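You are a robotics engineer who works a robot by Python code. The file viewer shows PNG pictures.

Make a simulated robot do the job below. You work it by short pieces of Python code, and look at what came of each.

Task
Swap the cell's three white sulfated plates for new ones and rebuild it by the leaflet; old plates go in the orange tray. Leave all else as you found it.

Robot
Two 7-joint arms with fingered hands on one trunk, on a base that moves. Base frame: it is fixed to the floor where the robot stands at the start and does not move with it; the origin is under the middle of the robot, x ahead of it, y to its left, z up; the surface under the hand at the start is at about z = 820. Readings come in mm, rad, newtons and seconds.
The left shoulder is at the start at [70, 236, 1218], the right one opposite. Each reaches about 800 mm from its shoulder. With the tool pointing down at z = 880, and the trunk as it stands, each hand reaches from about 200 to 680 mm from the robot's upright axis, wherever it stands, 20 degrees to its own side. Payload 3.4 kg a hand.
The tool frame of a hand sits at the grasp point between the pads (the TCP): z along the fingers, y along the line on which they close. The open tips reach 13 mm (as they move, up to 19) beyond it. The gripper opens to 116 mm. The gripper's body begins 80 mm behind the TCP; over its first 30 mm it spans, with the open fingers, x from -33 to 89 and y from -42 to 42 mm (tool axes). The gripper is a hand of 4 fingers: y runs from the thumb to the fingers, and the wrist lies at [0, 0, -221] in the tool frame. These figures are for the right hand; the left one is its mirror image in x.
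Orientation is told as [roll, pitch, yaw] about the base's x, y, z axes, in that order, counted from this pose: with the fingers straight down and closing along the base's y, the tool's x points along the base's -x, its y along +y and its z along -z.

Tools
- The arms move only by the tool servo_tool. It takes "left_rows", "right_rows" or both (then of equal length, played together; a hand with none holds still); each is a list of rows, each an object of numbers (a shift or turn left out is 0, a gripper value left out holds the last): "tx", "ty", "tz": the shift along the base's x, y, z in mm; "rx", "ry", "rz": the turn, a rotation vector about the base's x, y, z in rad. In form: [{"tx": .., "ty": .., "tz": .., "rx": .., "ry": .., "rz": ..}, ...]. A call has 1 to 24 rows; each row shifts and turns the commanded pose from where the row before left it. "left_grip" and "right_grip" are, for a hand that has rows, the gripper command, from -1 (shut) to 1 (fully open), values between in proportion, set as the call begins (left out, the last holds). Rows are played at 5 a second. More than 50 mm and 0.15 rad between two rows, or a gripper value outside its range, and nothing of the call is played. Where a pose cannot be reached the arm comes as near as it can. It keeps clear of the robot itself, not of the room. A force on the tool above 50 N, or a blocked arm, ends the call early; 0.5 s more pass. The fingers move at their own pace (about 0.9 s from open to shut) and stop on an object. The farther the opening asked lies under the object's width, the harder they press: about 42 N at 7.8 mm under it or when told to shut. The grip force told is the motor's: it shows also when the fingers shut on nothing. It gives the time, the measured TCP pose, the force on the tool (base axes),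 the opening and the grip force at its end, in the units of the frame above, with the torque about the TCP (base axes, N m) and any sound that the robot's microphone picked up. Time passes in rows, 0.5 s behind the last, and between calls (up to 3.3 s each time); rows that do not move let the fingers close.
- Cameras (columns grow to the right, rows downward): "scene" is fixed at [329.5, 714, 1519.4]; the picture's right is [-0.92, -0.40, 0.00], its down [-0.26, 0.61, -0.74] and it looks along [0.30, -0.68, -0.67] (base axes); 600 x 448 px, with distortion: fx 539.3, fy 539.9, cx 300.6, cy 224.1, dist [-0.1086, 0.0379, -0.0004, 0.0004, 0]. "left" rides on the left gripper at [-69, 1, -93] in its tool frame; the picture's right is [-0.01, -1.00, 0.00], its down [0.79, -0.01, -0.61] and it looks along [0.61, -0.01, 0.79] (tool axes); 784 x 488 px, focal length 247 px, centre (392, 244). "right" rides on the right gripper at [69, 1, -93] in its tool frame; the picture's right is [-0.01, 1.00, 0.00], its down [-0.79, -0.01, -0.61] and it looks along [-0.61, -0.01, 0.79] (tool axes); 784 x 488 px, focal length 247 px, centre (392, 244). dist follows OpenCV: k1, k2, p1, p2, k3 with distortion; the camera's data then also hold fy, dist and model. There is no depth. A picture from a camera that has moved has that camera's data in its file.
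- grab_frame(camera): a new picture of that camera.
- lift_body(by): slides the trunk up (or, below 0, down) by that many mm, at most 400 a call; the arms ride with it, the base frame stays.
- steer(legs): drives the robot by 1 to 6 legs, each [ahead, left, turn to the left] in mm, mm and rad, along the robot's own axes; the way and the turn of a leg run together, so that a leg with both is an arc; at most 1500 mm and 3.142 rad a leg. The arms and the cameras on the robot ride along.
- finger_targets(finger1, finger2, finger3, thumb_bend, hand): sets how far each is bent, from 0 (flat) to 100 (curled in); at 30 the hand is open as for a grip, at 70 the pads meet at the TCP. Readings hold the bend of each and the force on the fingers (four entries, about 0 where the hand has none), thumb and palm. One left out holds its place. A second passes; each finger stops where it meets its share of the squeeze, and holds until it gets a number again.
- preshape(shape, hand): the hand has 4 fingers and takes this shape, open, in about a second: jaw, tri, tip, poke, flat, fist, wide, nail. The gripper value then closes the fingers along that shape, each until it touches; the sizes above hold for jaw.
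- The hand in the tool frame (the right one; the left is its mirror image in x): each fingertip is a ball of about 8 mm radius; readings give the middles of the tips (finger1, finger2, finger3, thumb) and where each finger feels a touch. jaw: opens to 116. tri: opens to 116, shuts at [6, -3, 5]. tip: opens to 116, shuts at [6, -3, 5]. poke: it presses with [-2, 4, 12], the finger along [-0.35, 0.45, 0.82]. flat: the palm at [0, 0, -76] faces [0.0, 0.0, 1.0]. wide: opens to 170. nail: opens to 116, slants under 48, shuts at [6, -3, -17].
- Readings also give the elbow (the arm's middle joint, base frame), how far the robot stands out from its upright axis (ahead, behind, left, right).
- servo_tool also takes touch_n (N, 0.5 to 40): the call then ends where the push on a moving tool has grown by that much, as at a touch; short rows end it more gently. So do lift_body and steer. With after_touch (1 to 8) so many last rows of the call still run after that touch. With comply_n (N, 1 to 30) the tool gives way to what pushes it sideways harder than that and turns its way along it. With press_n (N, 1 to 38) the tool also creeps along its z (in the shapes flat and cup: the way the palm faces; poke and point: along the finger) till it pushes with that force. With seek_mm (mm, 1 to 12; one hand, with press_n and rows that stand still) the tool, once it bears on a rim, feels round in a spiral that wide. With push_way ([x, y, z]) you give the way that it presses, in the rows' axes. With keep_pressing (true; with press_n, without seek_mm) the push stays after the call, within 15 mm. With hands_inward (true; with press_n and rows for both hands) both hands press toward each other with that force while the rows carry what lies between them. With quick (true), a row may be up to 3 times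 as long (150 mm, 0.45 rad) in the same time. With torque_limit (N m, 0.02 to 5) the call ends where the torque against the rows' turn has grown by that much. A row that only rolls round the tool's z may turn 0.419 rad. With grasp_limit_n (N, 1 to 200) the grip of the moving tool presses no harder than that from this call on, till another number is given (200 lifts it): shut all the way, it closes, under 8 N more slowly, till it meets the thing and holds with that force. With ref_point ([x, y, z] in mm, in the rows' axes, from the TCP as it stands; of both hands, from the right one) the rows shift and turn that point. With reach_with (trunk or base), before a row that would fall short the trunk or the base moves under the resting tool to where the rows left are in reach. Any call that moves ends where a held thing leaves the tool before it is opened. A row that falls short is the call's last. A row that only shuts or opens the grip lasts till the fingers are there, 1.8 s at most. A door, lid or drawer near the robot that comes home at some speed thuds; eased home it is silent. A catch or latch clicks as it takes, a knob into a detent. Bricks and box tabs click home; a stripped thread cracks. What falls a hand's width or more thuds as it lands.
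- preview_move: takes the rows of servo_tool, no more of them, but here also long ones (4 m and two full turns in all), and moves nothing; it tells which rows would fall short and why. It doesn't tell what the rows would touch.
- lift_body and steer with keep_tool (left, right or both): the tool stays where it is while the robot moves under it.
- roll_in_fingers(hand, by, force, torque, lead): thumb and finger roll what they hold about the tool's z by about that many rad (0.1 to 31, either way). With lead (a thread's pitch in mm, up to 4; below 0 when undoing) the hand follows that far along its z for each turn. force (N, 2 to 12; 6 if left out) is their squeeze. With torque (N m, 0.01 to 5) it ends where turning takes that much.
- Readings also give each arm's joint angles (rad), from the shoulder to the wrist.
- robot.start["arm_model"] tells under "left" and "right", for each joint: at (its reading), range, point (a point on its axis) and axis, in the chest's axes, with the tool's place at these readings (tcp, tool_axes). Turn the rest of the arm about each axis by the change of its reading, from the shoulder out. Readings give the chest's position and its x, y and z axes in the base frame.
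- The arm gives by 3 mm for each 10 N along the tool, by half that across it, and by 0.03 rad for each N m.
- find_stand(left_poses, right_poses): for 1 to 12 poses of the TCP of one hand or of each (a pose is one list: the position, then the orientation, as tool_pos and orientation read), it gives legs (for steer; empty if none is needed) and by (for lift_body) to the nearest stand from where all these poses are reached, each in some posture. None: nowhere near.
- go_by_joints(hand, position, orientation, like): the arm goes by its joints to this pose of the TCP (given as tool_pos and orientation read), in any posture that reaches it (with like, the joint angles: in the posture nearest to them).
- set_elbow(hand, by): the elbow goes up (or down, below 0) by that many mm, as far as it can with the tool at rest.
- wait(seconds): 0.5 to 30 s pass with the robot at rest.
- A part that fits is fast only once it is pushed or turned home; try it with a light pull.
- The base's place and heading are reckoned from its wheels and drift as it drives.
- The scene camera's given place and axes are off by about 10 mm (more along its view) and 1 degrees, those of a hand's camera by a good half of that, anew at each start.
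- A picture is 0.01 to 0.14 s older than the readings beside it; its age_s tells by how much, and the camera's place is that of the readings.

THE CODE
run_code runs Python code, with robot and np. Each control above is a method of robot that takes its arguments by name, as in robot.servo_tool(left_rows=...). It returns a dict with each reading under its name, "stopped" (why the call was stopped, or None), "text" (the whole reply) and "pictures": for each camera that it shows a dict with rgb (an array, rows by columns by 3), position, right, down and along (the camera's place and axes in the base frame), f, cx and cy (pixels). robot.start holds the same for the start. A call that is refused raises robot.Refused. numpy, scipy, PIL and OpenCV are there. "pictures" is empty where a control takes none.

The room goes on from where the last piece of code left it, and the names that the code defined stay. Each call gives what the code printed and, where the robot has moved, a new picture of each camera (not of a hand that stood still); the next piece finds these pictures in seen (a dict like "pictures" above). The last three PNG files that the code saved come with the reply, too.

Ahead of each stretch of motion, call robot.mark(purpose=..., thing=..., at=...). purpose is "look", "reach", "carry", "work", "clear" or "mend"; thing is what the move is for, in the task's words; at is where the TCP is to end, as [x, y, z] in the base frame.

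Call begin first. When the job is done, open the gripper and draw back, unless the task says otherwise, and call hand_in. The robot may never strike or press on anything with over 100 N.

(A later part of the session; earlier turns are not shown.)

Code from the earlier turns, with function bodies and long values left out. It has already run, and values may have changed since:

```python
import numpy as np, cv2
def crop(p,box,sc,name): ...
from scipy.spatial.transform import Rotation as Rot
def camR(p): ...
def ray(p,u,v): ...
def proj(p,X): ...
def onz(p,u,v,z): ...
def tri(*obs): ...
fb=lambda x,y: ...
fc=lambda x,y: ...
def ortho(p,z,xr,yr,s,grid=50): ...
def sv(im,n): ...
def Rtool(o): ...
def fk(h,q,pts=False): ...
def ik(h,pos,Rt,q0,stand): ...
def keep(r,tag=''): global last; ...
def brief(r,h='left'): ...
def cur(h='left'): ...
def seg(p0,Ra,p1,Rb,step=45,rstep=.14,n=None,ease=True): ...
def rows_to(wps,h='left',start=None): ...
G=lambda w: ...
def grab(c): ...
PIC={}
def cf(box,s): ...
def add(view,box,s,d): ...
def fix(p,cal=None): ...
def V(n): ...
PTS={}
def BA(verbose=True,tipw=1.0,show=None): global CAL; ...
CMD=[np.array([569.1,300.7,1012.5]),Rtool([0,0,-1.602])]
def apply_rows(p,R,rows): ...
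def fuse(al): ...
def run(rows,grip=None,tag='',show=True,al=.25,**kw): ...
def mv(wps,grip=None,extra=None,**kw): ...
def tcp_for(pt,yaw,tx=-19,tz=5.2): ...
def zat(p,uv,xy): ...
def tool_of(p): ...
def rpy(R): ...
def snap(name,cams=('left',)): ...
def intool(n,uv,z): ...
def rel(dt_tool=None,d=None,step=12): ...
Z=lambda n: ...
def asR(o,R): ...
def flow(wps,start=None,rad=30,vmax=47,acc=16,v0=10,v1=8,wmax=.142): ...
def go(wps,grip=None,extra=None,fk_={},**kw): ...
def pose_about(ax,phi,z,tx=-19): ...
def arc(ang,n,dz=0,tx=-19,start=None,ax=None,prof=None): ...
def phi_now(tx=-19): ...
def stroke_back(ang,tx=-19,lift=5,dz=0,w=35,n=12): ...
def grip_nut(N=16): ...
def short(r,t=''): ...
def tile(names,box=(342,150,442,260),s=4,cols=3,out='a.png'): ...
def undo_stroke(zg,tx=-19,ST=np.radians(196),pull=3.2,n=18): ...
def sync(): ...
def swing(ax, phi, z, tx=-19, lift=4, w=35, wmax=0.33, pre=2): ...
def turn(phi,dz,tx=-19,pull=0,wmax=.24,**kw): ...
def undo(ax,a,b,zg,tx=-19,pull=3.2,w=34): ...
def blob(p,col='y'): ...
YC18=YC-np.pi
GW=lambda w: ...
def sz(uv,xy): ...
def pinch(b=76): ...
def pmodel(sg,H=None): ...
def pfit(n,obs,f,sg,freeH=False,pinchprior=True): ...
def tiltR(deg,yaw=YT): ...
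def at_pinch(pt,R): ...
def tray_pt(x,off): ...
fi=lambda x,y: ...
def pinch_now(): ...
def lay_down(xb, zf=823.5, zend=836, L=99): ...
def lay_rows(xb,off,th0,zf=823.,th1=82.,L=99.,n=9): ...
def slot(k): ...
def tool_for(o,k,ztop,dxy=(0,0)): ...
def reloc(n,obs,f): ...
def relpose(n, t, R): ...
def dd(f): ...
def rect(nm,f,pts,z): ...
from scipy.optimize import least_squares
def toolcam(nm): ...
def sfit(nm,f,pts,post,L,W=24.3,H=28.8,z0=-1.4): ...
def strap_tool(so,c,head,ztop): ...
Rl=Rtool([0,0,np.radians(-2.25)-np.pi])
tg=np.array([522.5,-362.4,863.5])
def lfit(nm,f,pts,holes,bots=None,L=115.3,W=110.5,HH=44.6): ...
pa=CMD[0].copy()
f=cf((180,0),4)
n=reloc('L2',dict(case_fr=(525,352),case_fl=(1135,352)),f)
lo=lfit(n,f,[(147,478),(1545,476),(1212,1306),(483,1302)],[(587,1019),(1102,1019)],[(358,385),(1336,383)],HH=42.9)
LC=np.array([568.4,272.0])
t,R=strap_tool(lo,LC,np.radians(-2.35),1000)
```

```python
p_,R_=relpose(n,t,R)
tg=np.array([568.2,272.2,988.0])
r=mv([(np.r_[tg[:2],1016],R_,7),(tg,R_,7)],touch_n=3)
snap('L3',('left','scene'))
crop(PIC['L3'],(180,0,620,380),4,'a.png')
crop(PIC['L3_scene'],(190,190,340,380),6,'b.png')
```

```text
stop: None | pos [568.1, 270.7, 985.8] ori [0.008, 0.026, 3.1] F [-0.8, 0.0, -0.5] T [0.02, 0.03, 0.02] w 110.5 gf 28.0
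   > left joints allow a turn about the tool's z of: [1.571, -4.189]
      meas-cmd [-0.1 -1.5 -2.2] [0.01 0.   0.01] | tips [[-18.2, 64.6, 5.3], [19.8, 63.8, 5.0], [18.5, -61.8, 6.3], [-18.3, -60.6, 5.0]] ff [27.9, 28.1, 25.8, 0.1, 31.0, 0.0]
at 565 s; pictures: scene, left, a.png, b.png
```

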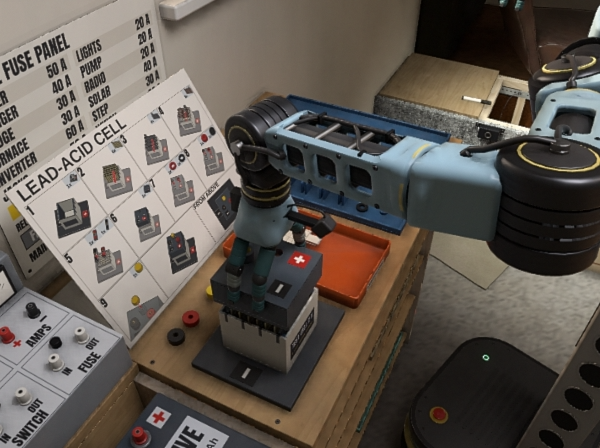

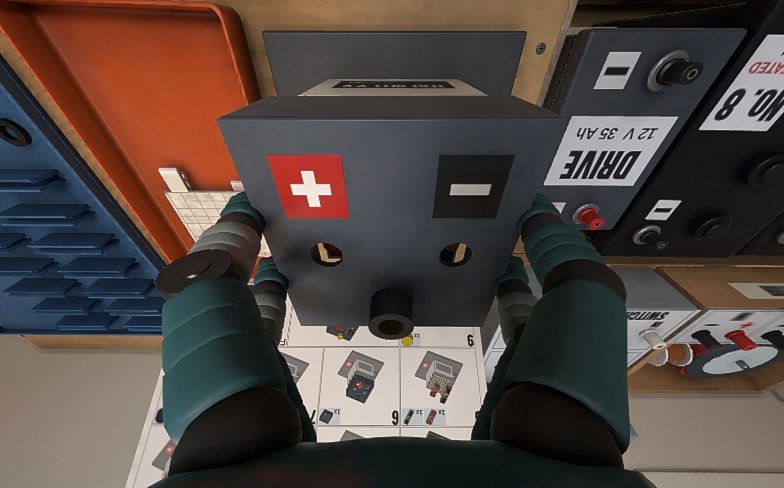

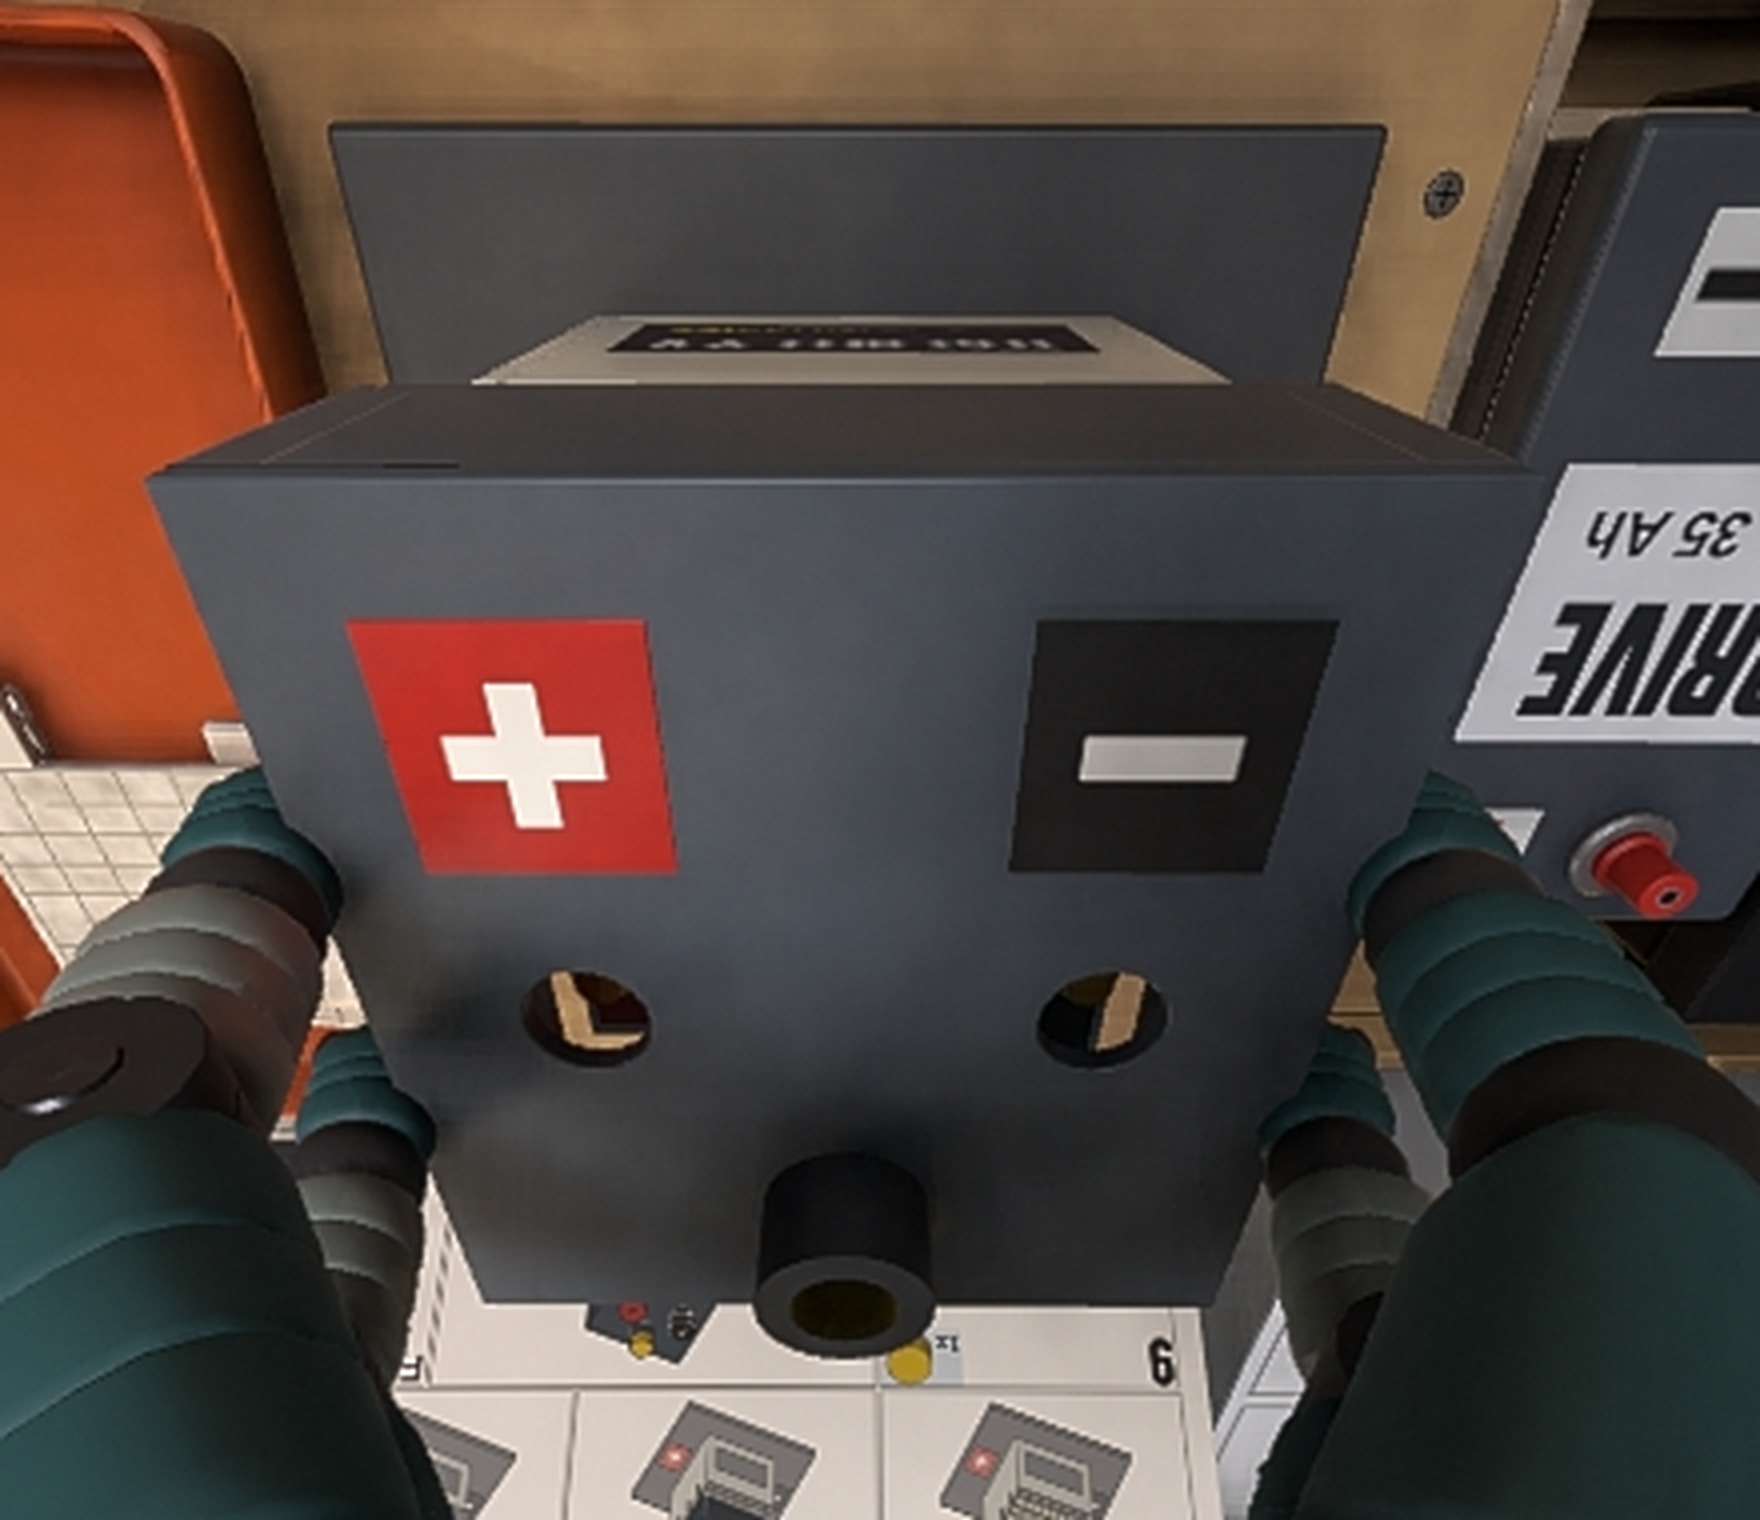

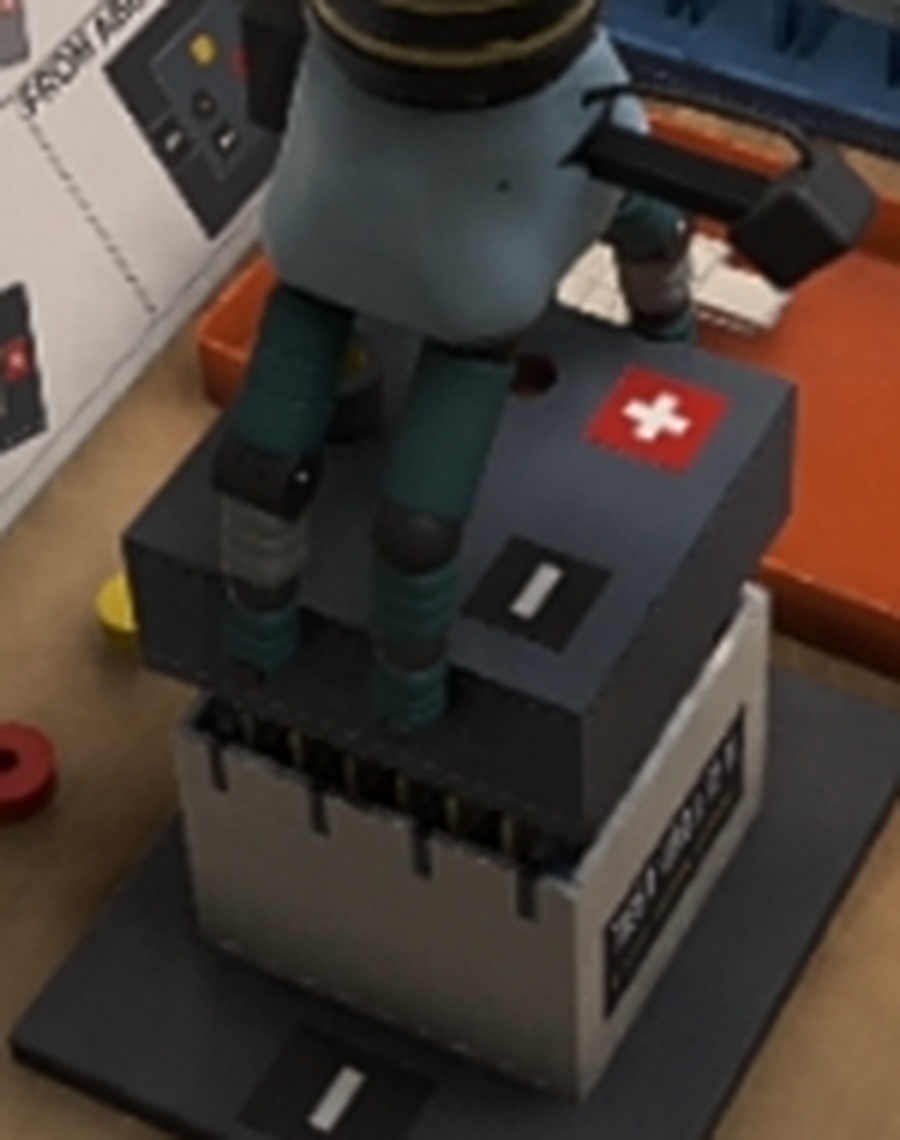

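```python
for k,uv,z in (('cb_r',(600,316),833.5),('cb_l',(1055,316),833.5),('bp_r',(390,157),833.5),('bp_l',(1272,157),833.5),('scr1',(1325,212),821.5)):
    PTS[k]=intool('L2r',f(*uv),z)[0]; print(k,PTS[k])
n=reloc('L3',dict(cb_r=(597,317),cb_l=(1114,317),bp_r=(328,127),bp_l=(1388,128),scr1=(1443,193),case_fr=(472,383),case_fl=(1233,384)),f)
pp=PIC[n]
c=pp['tp']+pp['tR']@lo[0]; Rl_=pp['tR']@lo[1]
print(pp['tp'],'lid top centre',c,'rot',np.degrees(Rot.from_matrix(Rl_@Rtool([0,0,YC18]).T).as_rotvec()),CMD[0])
im=PIC['L3']['rgb'].astype(float); im=np.clip(255*(im/255)**0.45,0,255).astype(np.uint8)
crop(im,(300,230,485,280),9,'a.png')
for k in ((569.55,301.63,982.3),(566.78,241.22,982.3)):
    uv=np.array(proj(V(n),np.array(k))).ravel(); print(((uv[:2]+0.5-[300,230])*9).round(0))
```

```text
cb_r [511.43 218.24 833.5 ]
cb_l [515.9  328.06 833.5 ]
bp_r [480.27 177.33 833.5 ]
bp_l [488.11 374.12 833.5 ]
scr1 [498.58 393.18 821.5 ]
 reloc [-0.27  1.08 -0.73] [-0.24 -0.12 -0.02] res 6.6
[566.35 272.85 987.37] lid top centre [566.73 271.82 991.66] rot [-0.17 -0.07  0.17] [568.18 271.82 987.45]
[1367.  141.]
[270. 130.]
at 565 s; pictures: a.png
```

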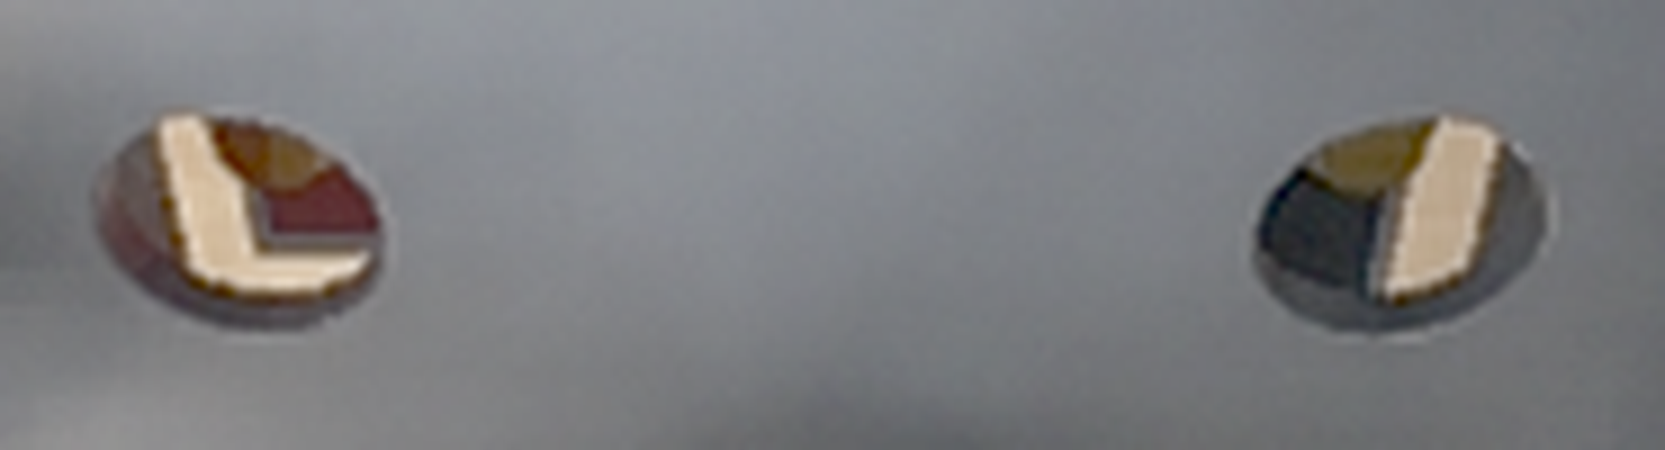

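```python
pa=CMD[0].copy()+[1.2,0,0]
r=mv([(np.r_[pa[:2],984],None,2),(np.r_[pa[:2],966],None,5),(np.r_[pa[:2],953],None,2)],touch_n=4)
snap('L4',('left','scene'))
crop(PIC['L4'],(180,0,620,380),4,'a.png')
crop(PIC['L4_scene'],(190,190,340,380),6,'b.png')
```

```text
stop: stopped in row 9 (left hand): the force on the tool changed by as much as was asked; the commanded pose now lies on the row's line, as far along as the tool got | pos [569.4, 270.9, 966.4] ori [0.004, 0.027, 3.099] F [0.2, 0.7, -0.5] T [0.09, 0.02, 0.0] w 110.5 gf 28.1
   > left joints allow a turn about the tool's z of: [1.571, -4.189]
   > stopped in row 9 (left hand): the force on the tool changed by as much as was asked; the commanded pose now lies on the row's line, as far along as the tool got
      meas-cmd [ 0.  -0.9 13.4] [ 0.01 -0.    0.  ] | tips [[-18.2, 64.6, 5.3], [19.8, 63.8, 5.0], [18.5, -61.8, 6.3], [-18.3, -60.6, 5.0]] ff [28.0, 28.3, 25.5, 0.0, 31.9, 0.1]
at 567 s; pictures: scene, left, a.png, b.png
```

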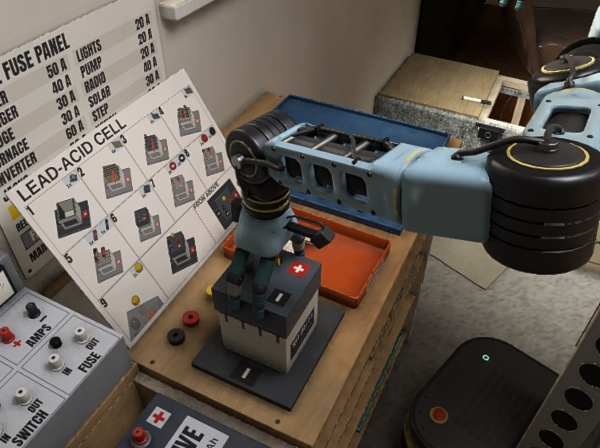

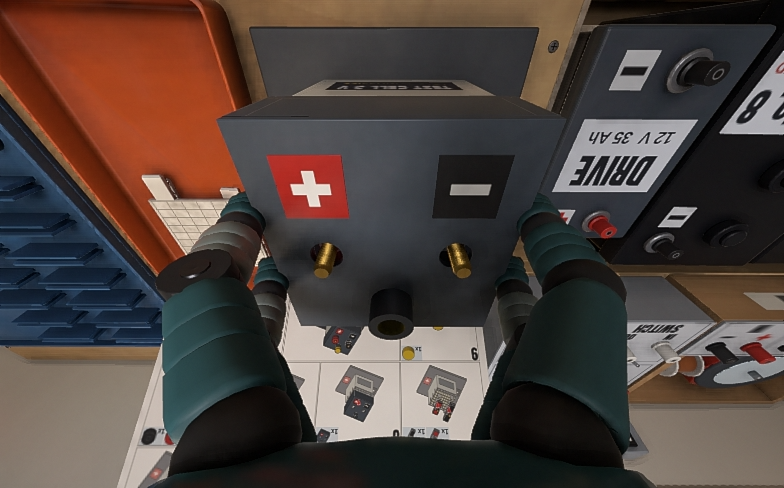

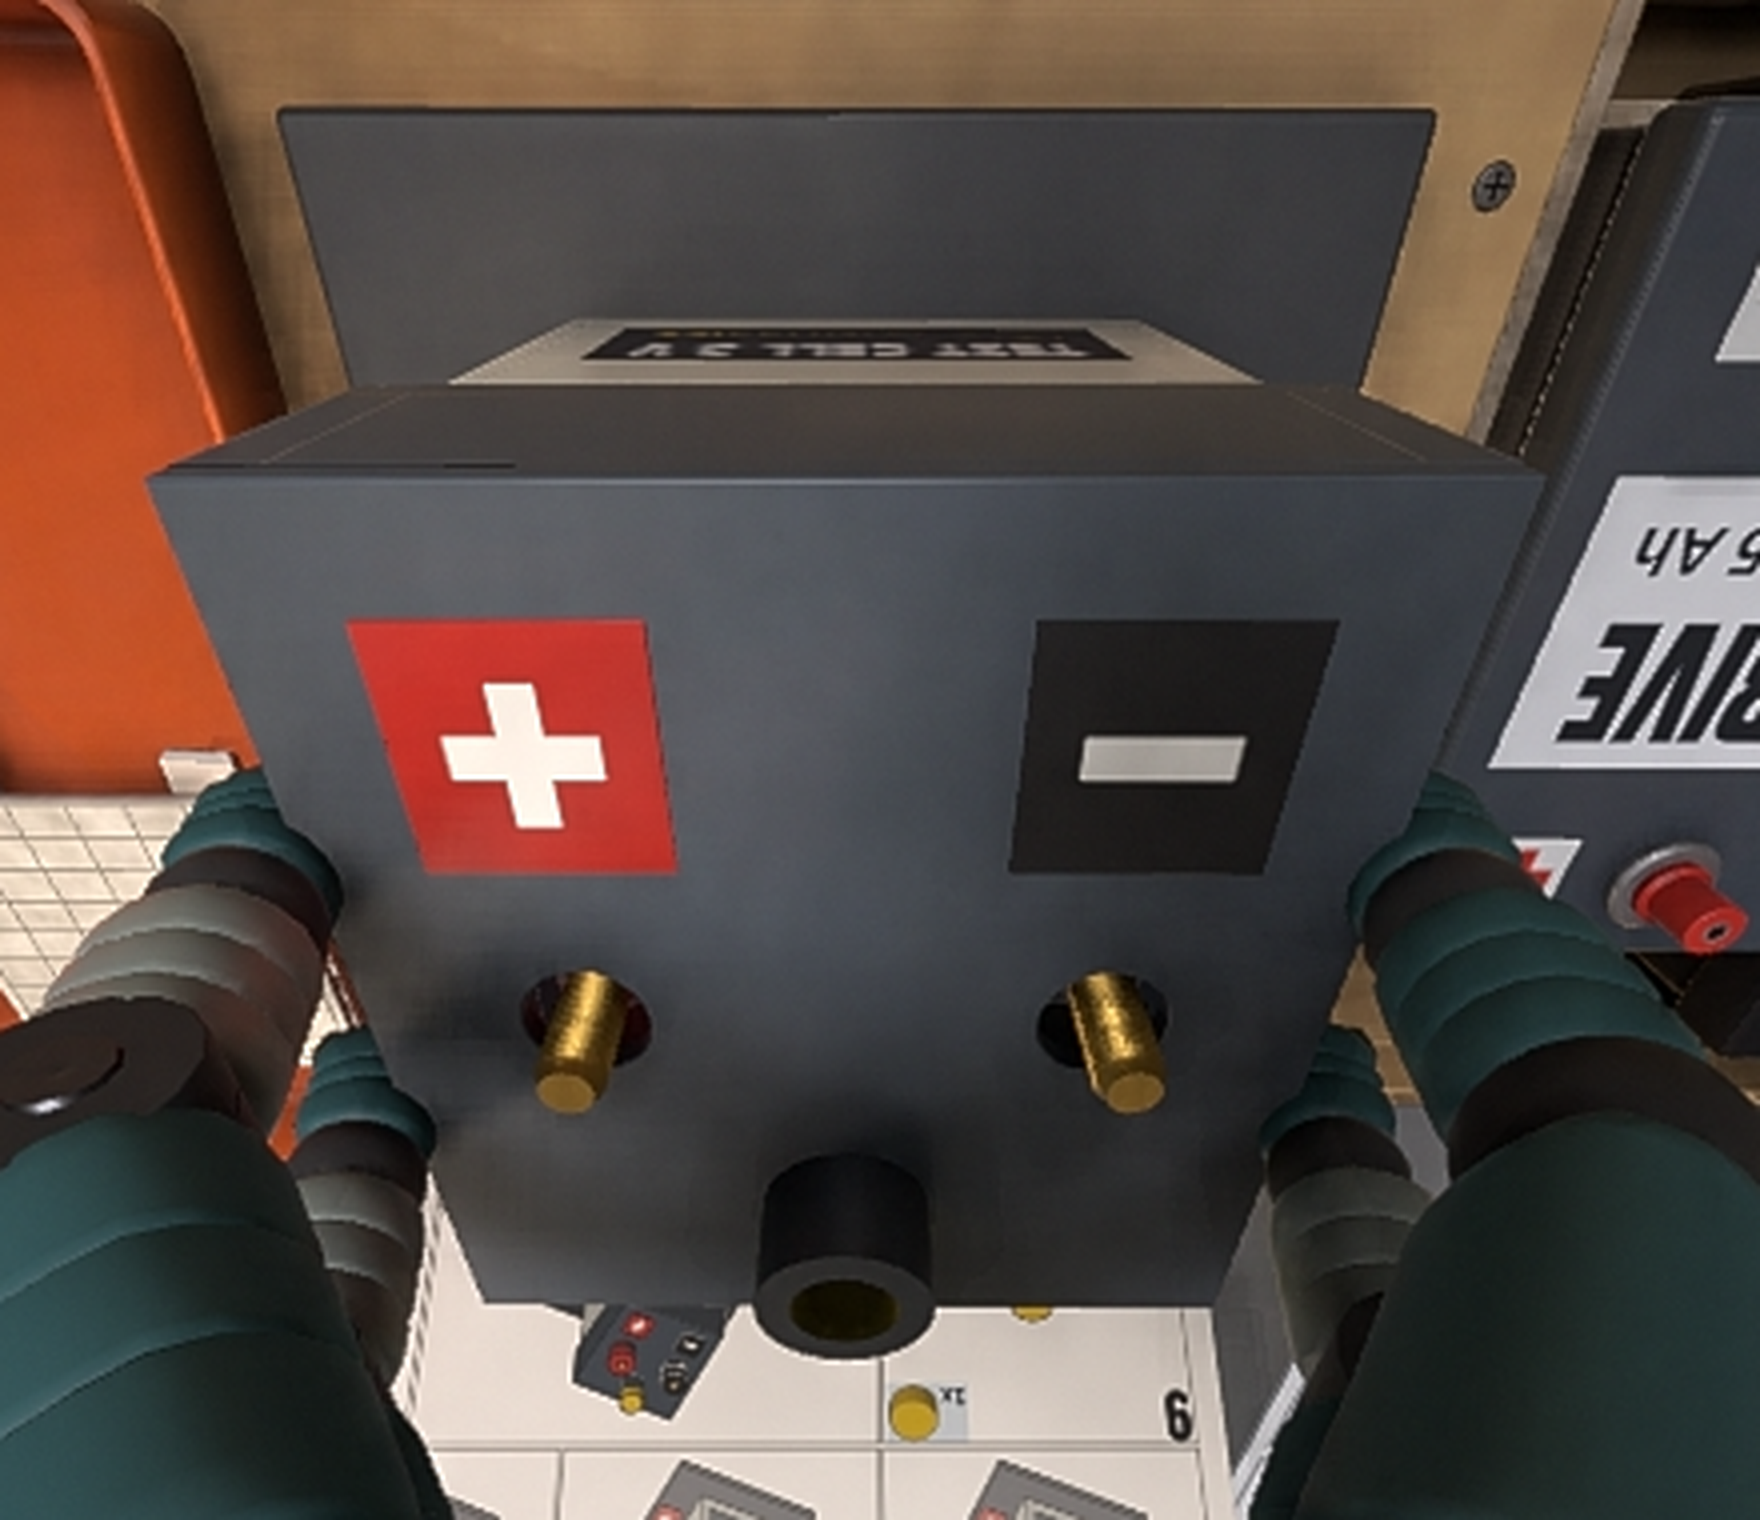

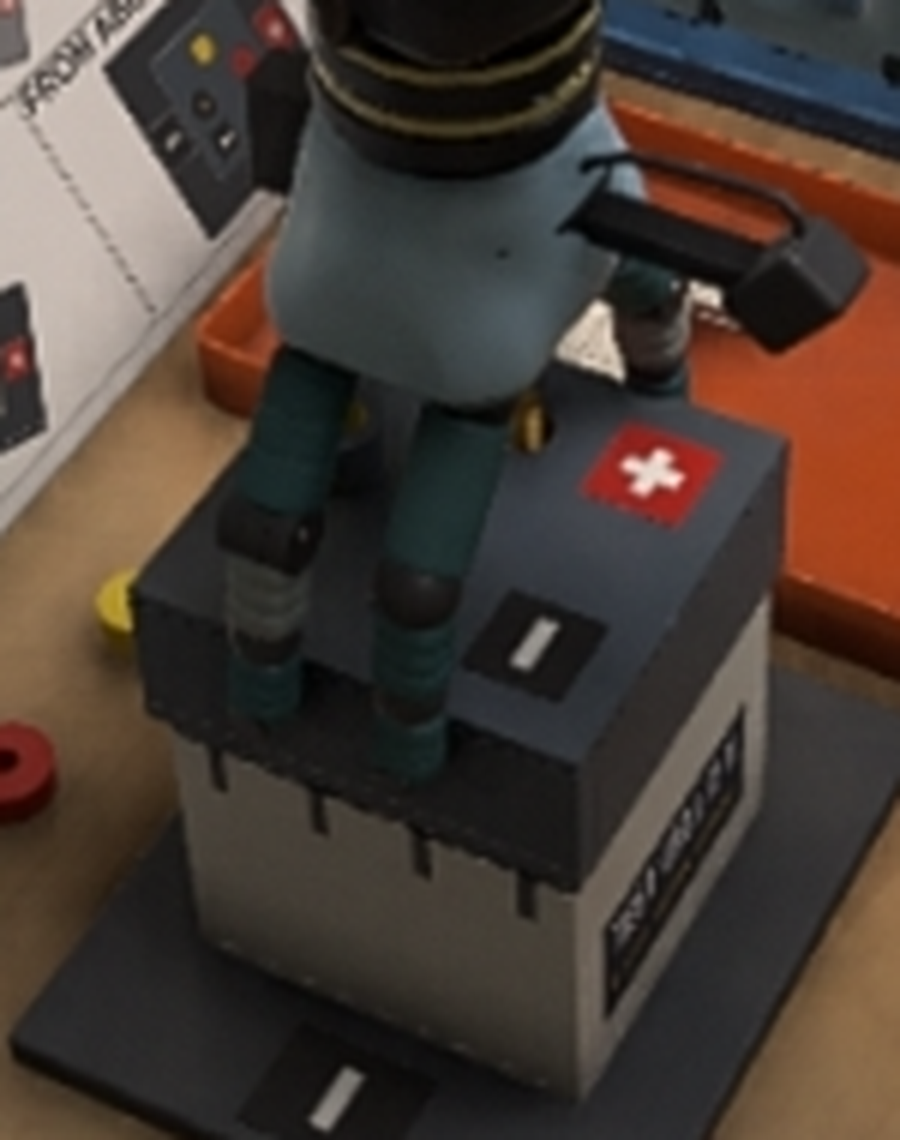

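```python
n=reloc('L4',dict(cb_r=(577,320),cb_l=(1141,320),bp_r=(277,112),bp_l=(1438,114),scr1=(1494,186)),f)
pp=PIC[n]
c=pp['tp']+pp['tR']@lo[0]; Rl_=pp['tR']@lo[1]
print(pp['tp'],'lid top centre',c,'rot',np.degrees(Rot.from_matrix(Rl_@Rtool([0,0,YC18]).T).as_rotvec()),CMD[0])
for nn in ('L4',n):
    zt=(PIC[nn]['tp']+PIC[nn]['tR']@lo[0])[2]
    print('holes',intool(nn,f(587,1019),zt)[0],intool(nn,f(1102,1019),zt)[0],'posts',intool(nn,f(566,1093),982.3)[0],intool(nn,f(1137,1092),982.3)[0])
print(last['text'])
```

```text
reloc [-0.68 -1.73  0.69] [ 0.01  0.04 -0.01] res 7.0
[567.9  270.99 967.5 ] lid top centre [568.29 269.93 971.77] rot [ 0.31 -0.    0.24] [569.4 270.9 966.4]
holes [567.36 241.86 971.09] [569.63 301.3  971.09] posts [568.  241.8 982.3] [570.17 302.89 982.3 ]
holes [566.67 240.13 971.77] [568.96 299.57 971.77] posts [568.02 239.76 982.3 ] [570.23 301.42 982.3 ]
clock: 567.2
left_tool_pos: [569.4, 270.9, 966.4]
left_orientation: [0.004, 0.027, 3.099]
left_wrist_force: [0.2, 0.7, -0.5]
left_torque: [0.09, 0.02, 0.0]
left_gripper_width: 110.5
left_grip_force: 28.1
left_shape: wide
left_bend: [32.0, 32.0, 33.0, 33.0]
left_finger forces: [28.0, 28.3, 25.5, 0.0, 31.9, 0.1]
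left_fingertips: [[-18.2, 64.6, 5.3], [19.8, 63.8, 5.0], [18.5, -61.8, 6.3], [-18.3, -60.6, 5.0]]
left_touch: [[-19.3, 56.6, -4.3], [18.5, 56.9, -3.5], [18.6, -56.0, -4.5], [-18.8, -55.4, -4.6]]
left_joint angles: [1.14, 1.955, -1.347, 1.93, 1.655, -1.321, -1.285]
left_elbow: [268.9, 338.3, 1248.1]
right_tool_pos: [350.1, -591.5, 1134.4]
right_orientation: [-0.002, 0.001, -0.345]
right_wrist_force: [0.5, 0.5, 0.4]
right_torque: [-0.01, 0.0, 0.03]
right_gripper_width: 115.8
right_grip_force: 0.0
right_shape: jaw
right_bend: [30.0, 30.0, 30.0, 30.0]
right_finger forces: [0.1, 0.1, 0.0, 0.0, 0.0, 0.0]
right_fingertips: [[19.6, 66.5, 5.2], [-20.0, 65.4, 4.6], [-19.1, -65.8, 4.9], [18.8, -65.6, 5.1]]
right_joint angles: [1.815, 1.368, -1.382, 1.97, 1.794, -1.944, -0.922]
right_elbow: [71.1, -648.1, 1243.5]
left joints allow a turn about the tool's z of: [1.571, -4.189]
trunk travel left (down, up): [-722.0, 218.0]
robot x, y, heading: [96.8, -126.8, -0.345]
stands out: [441.0, 263.0, 611.0, 563.0]
chest position: [102.5, -129.0, 1214.7]
chest axes: [[0.9413, -0.3375, -0.0015], [0.3375, 0.9413, -0.0006], [0.0016, 0.0, 1.0]]
stopped in row 9 (left hand): the force on the tool changed by as much as was asked; the commanded pose now lies on the row's line, as far along as the tool got
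at 567 s; pictures: none, as the robot has not moved
```

```python
tile(['l2','l3','L4'],box=(290,225,495,295),s=8,cols=1,out='a.png')
tile(['l2','l3','L4'],box=(200,60,585,130),s=4,cols=1,out='b.png')
for k in ('l2','l3','L4'): print(k,PIC[k]['tp'],PIC[k]['rd'][0],rpy(PIC[k]['tR']))
```

```text
l2 [567.46 273.48 956.06] [566.8 273.  955.8] [0.  0.  3.1]
l3 [566.34 271.8  965.69] [568.2 272.5 963.8] [ 0.  -0.   3.1]
L4 [568.58 272.72 966.81] [569.4 270.9 966.4] [0.   0.03 3.1 ]
at 567 s; pictures: a.png, b.png
```

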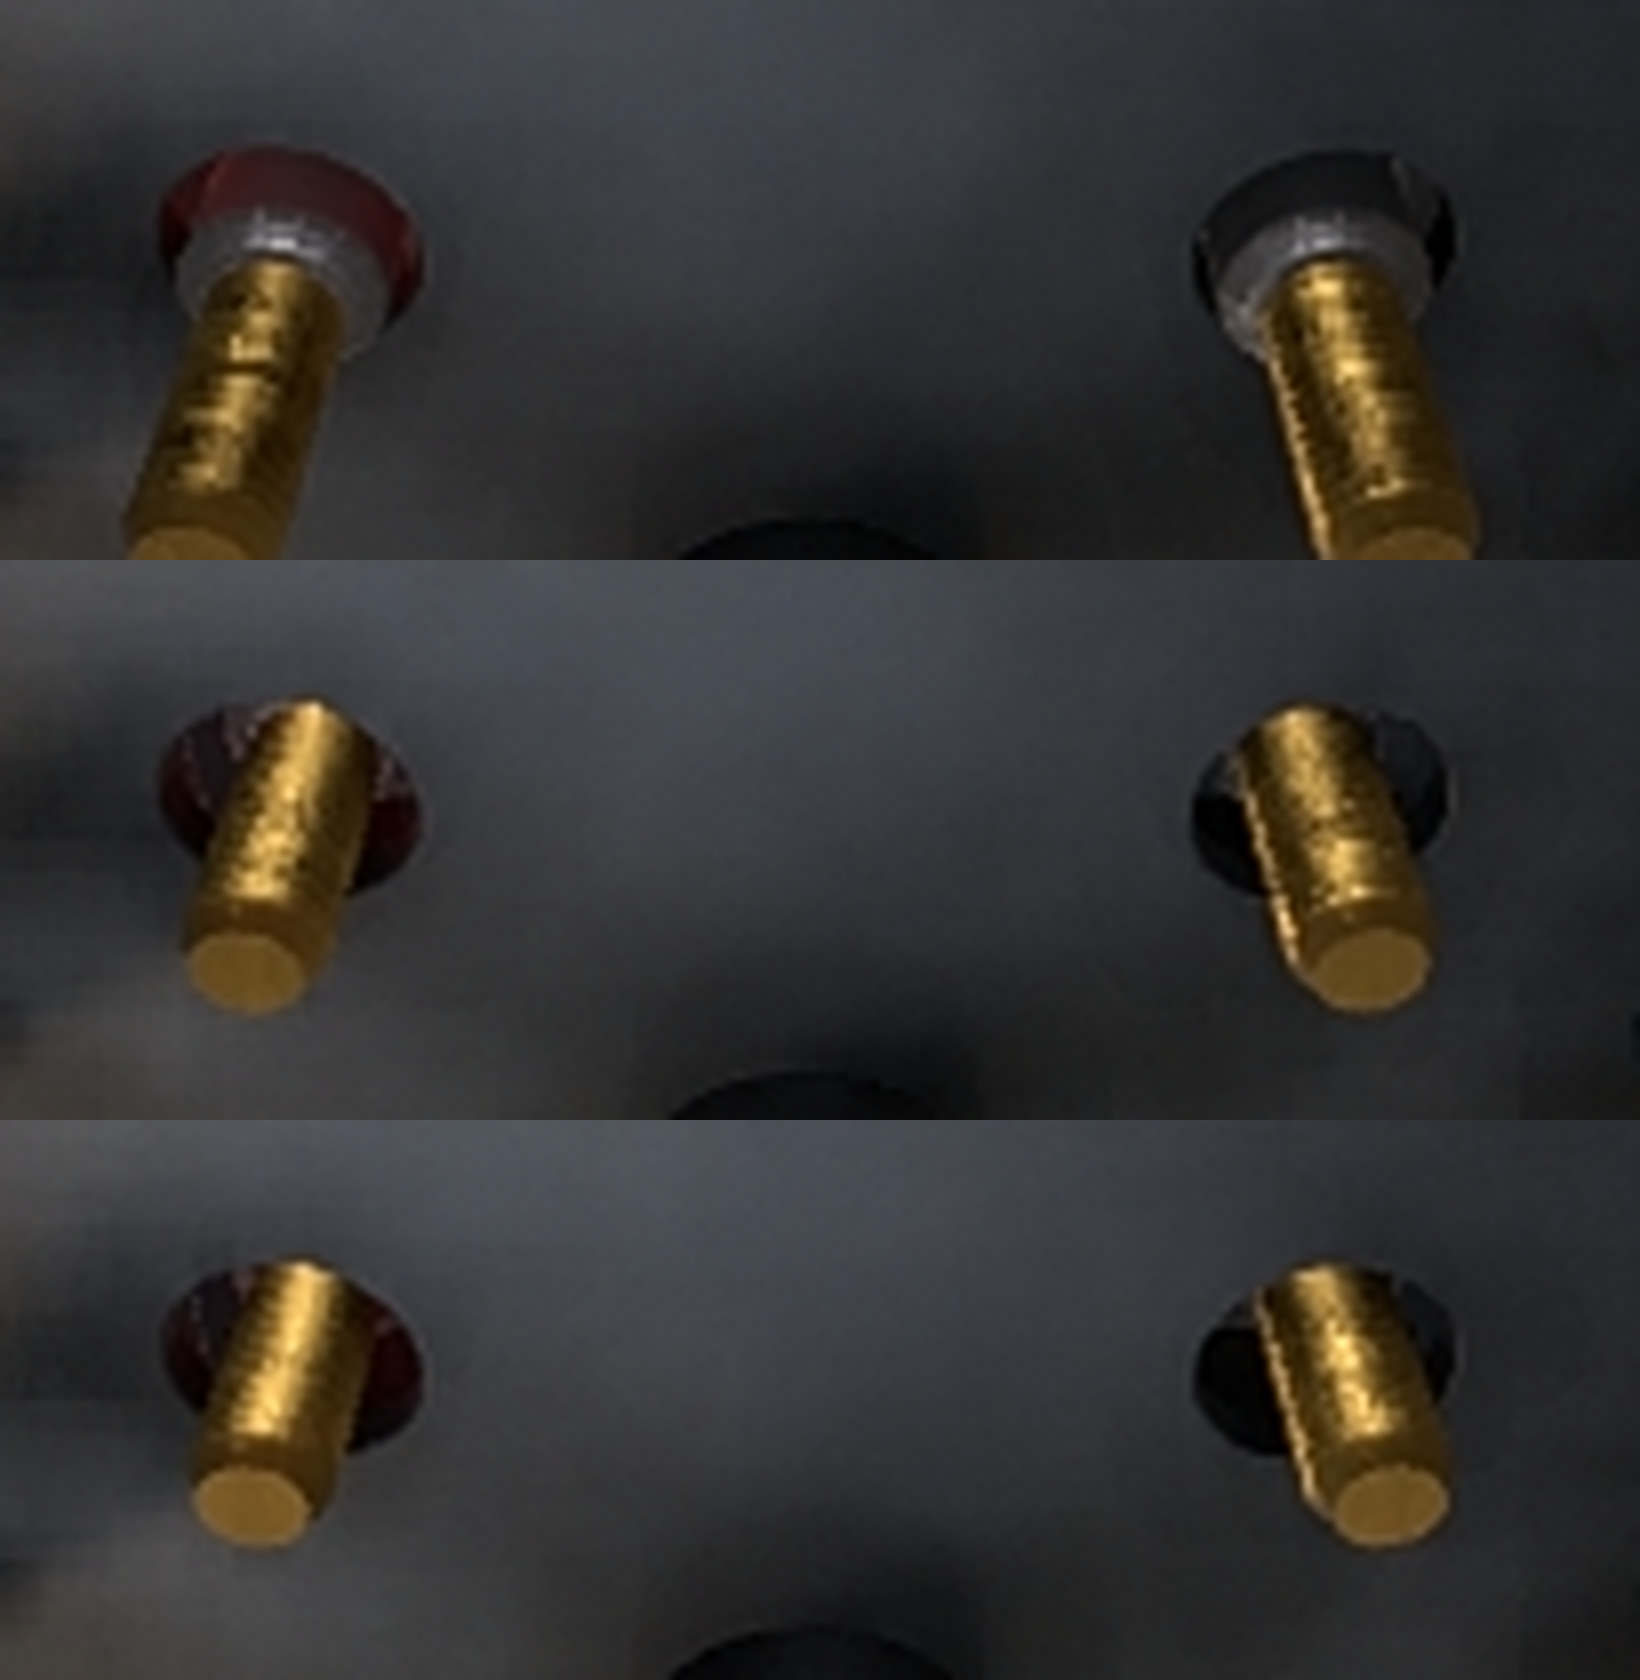

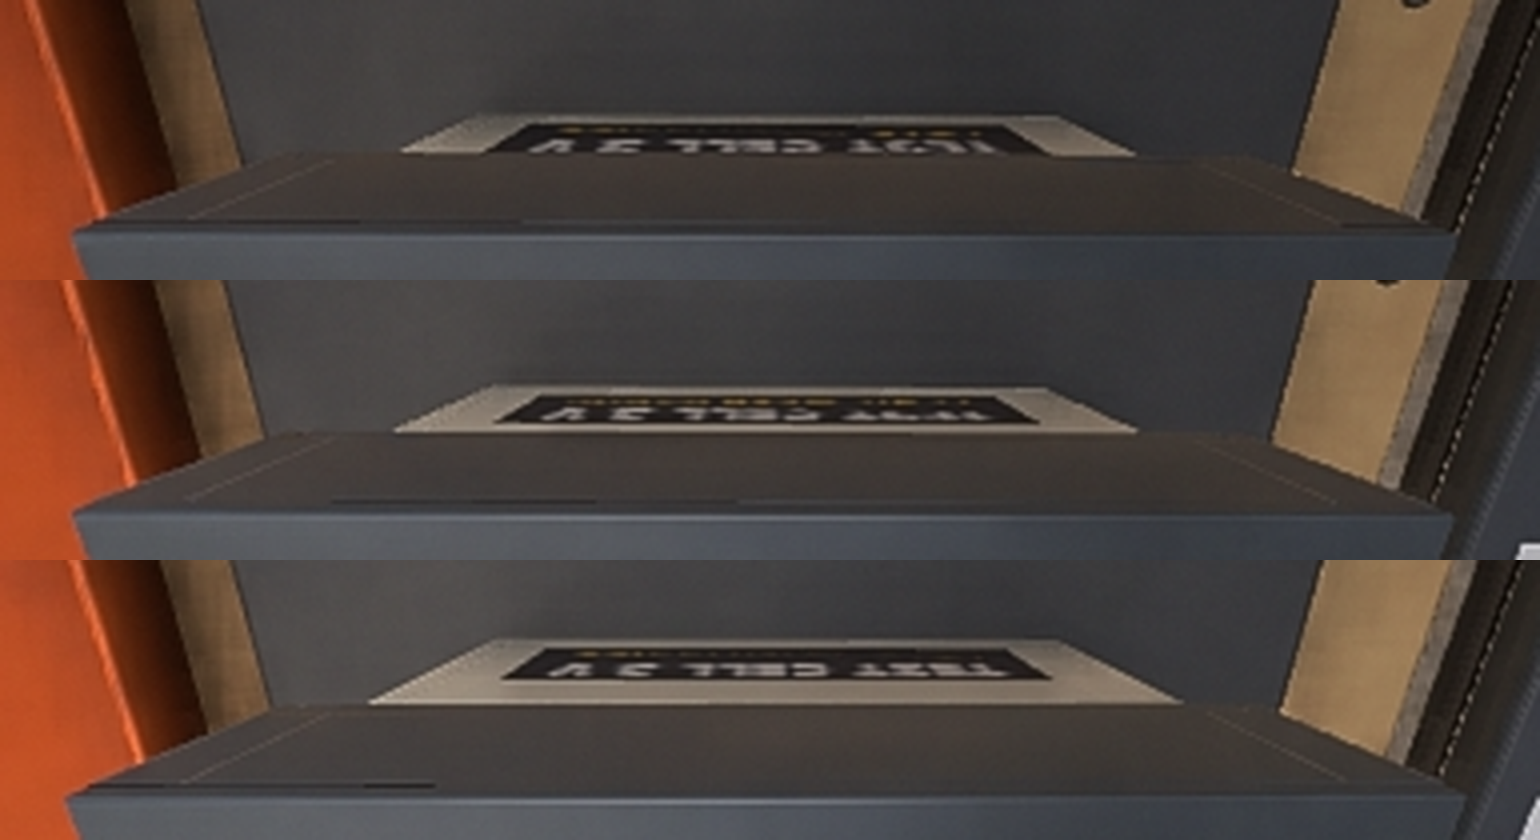

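```python
pa=CMD[0].copy()+[-0.3,1.4,0]
r=mv([(pa+[0,0,0.8],None,1.5),(np.r_[pa[:2],953],None,1.8)],touch_n=5)
snap('L5',('left','scene'))
tile(['l2','L5'],box=(290,225,495,310),s=8,cols=1,out='a.png')
tile(['l2','L5'],box=(200,60,585,130),s=4,cols=1,out='b.png')
crop(PIC['L5_scene'],(190,190,340,380),6,'c.png')
```

```text
stop: stopped in row 10 (left hand): the force on the tool changed by as much as was asked; the commanded pose now lies on the row's line, as far along as the tool got | pos [568.8, 272.5, 956.6] ori [0.012, 0.026, 3.098] F [-0.6, 0.6, 0.3] T [-0.03, 0.0, -0.04] w 110.5 gf 28.1
   > left joints allow a turn about the tool's z of: [1.571, -4.189]
   > stopped in row 10 (left hand): the force on the tool changed by as much as was asked; the commanded pose now lies on the row's line, as far along as the tool got
      meas-cmd [-0.3  0.2  3.6] [-0.01  0.   -0.  ] | tips [[-18.2, 64.6, 5.3], [19.8, 63.8, 5.0], [18.5, -61.8, 6.3], [-18.3, -60.6, 5.0]] ff [27.7, 28.2, 25.4, 0.0, 31.6, 0.0]
at 570 s; pictures: scene, left, a.png, b.png, c.png
```

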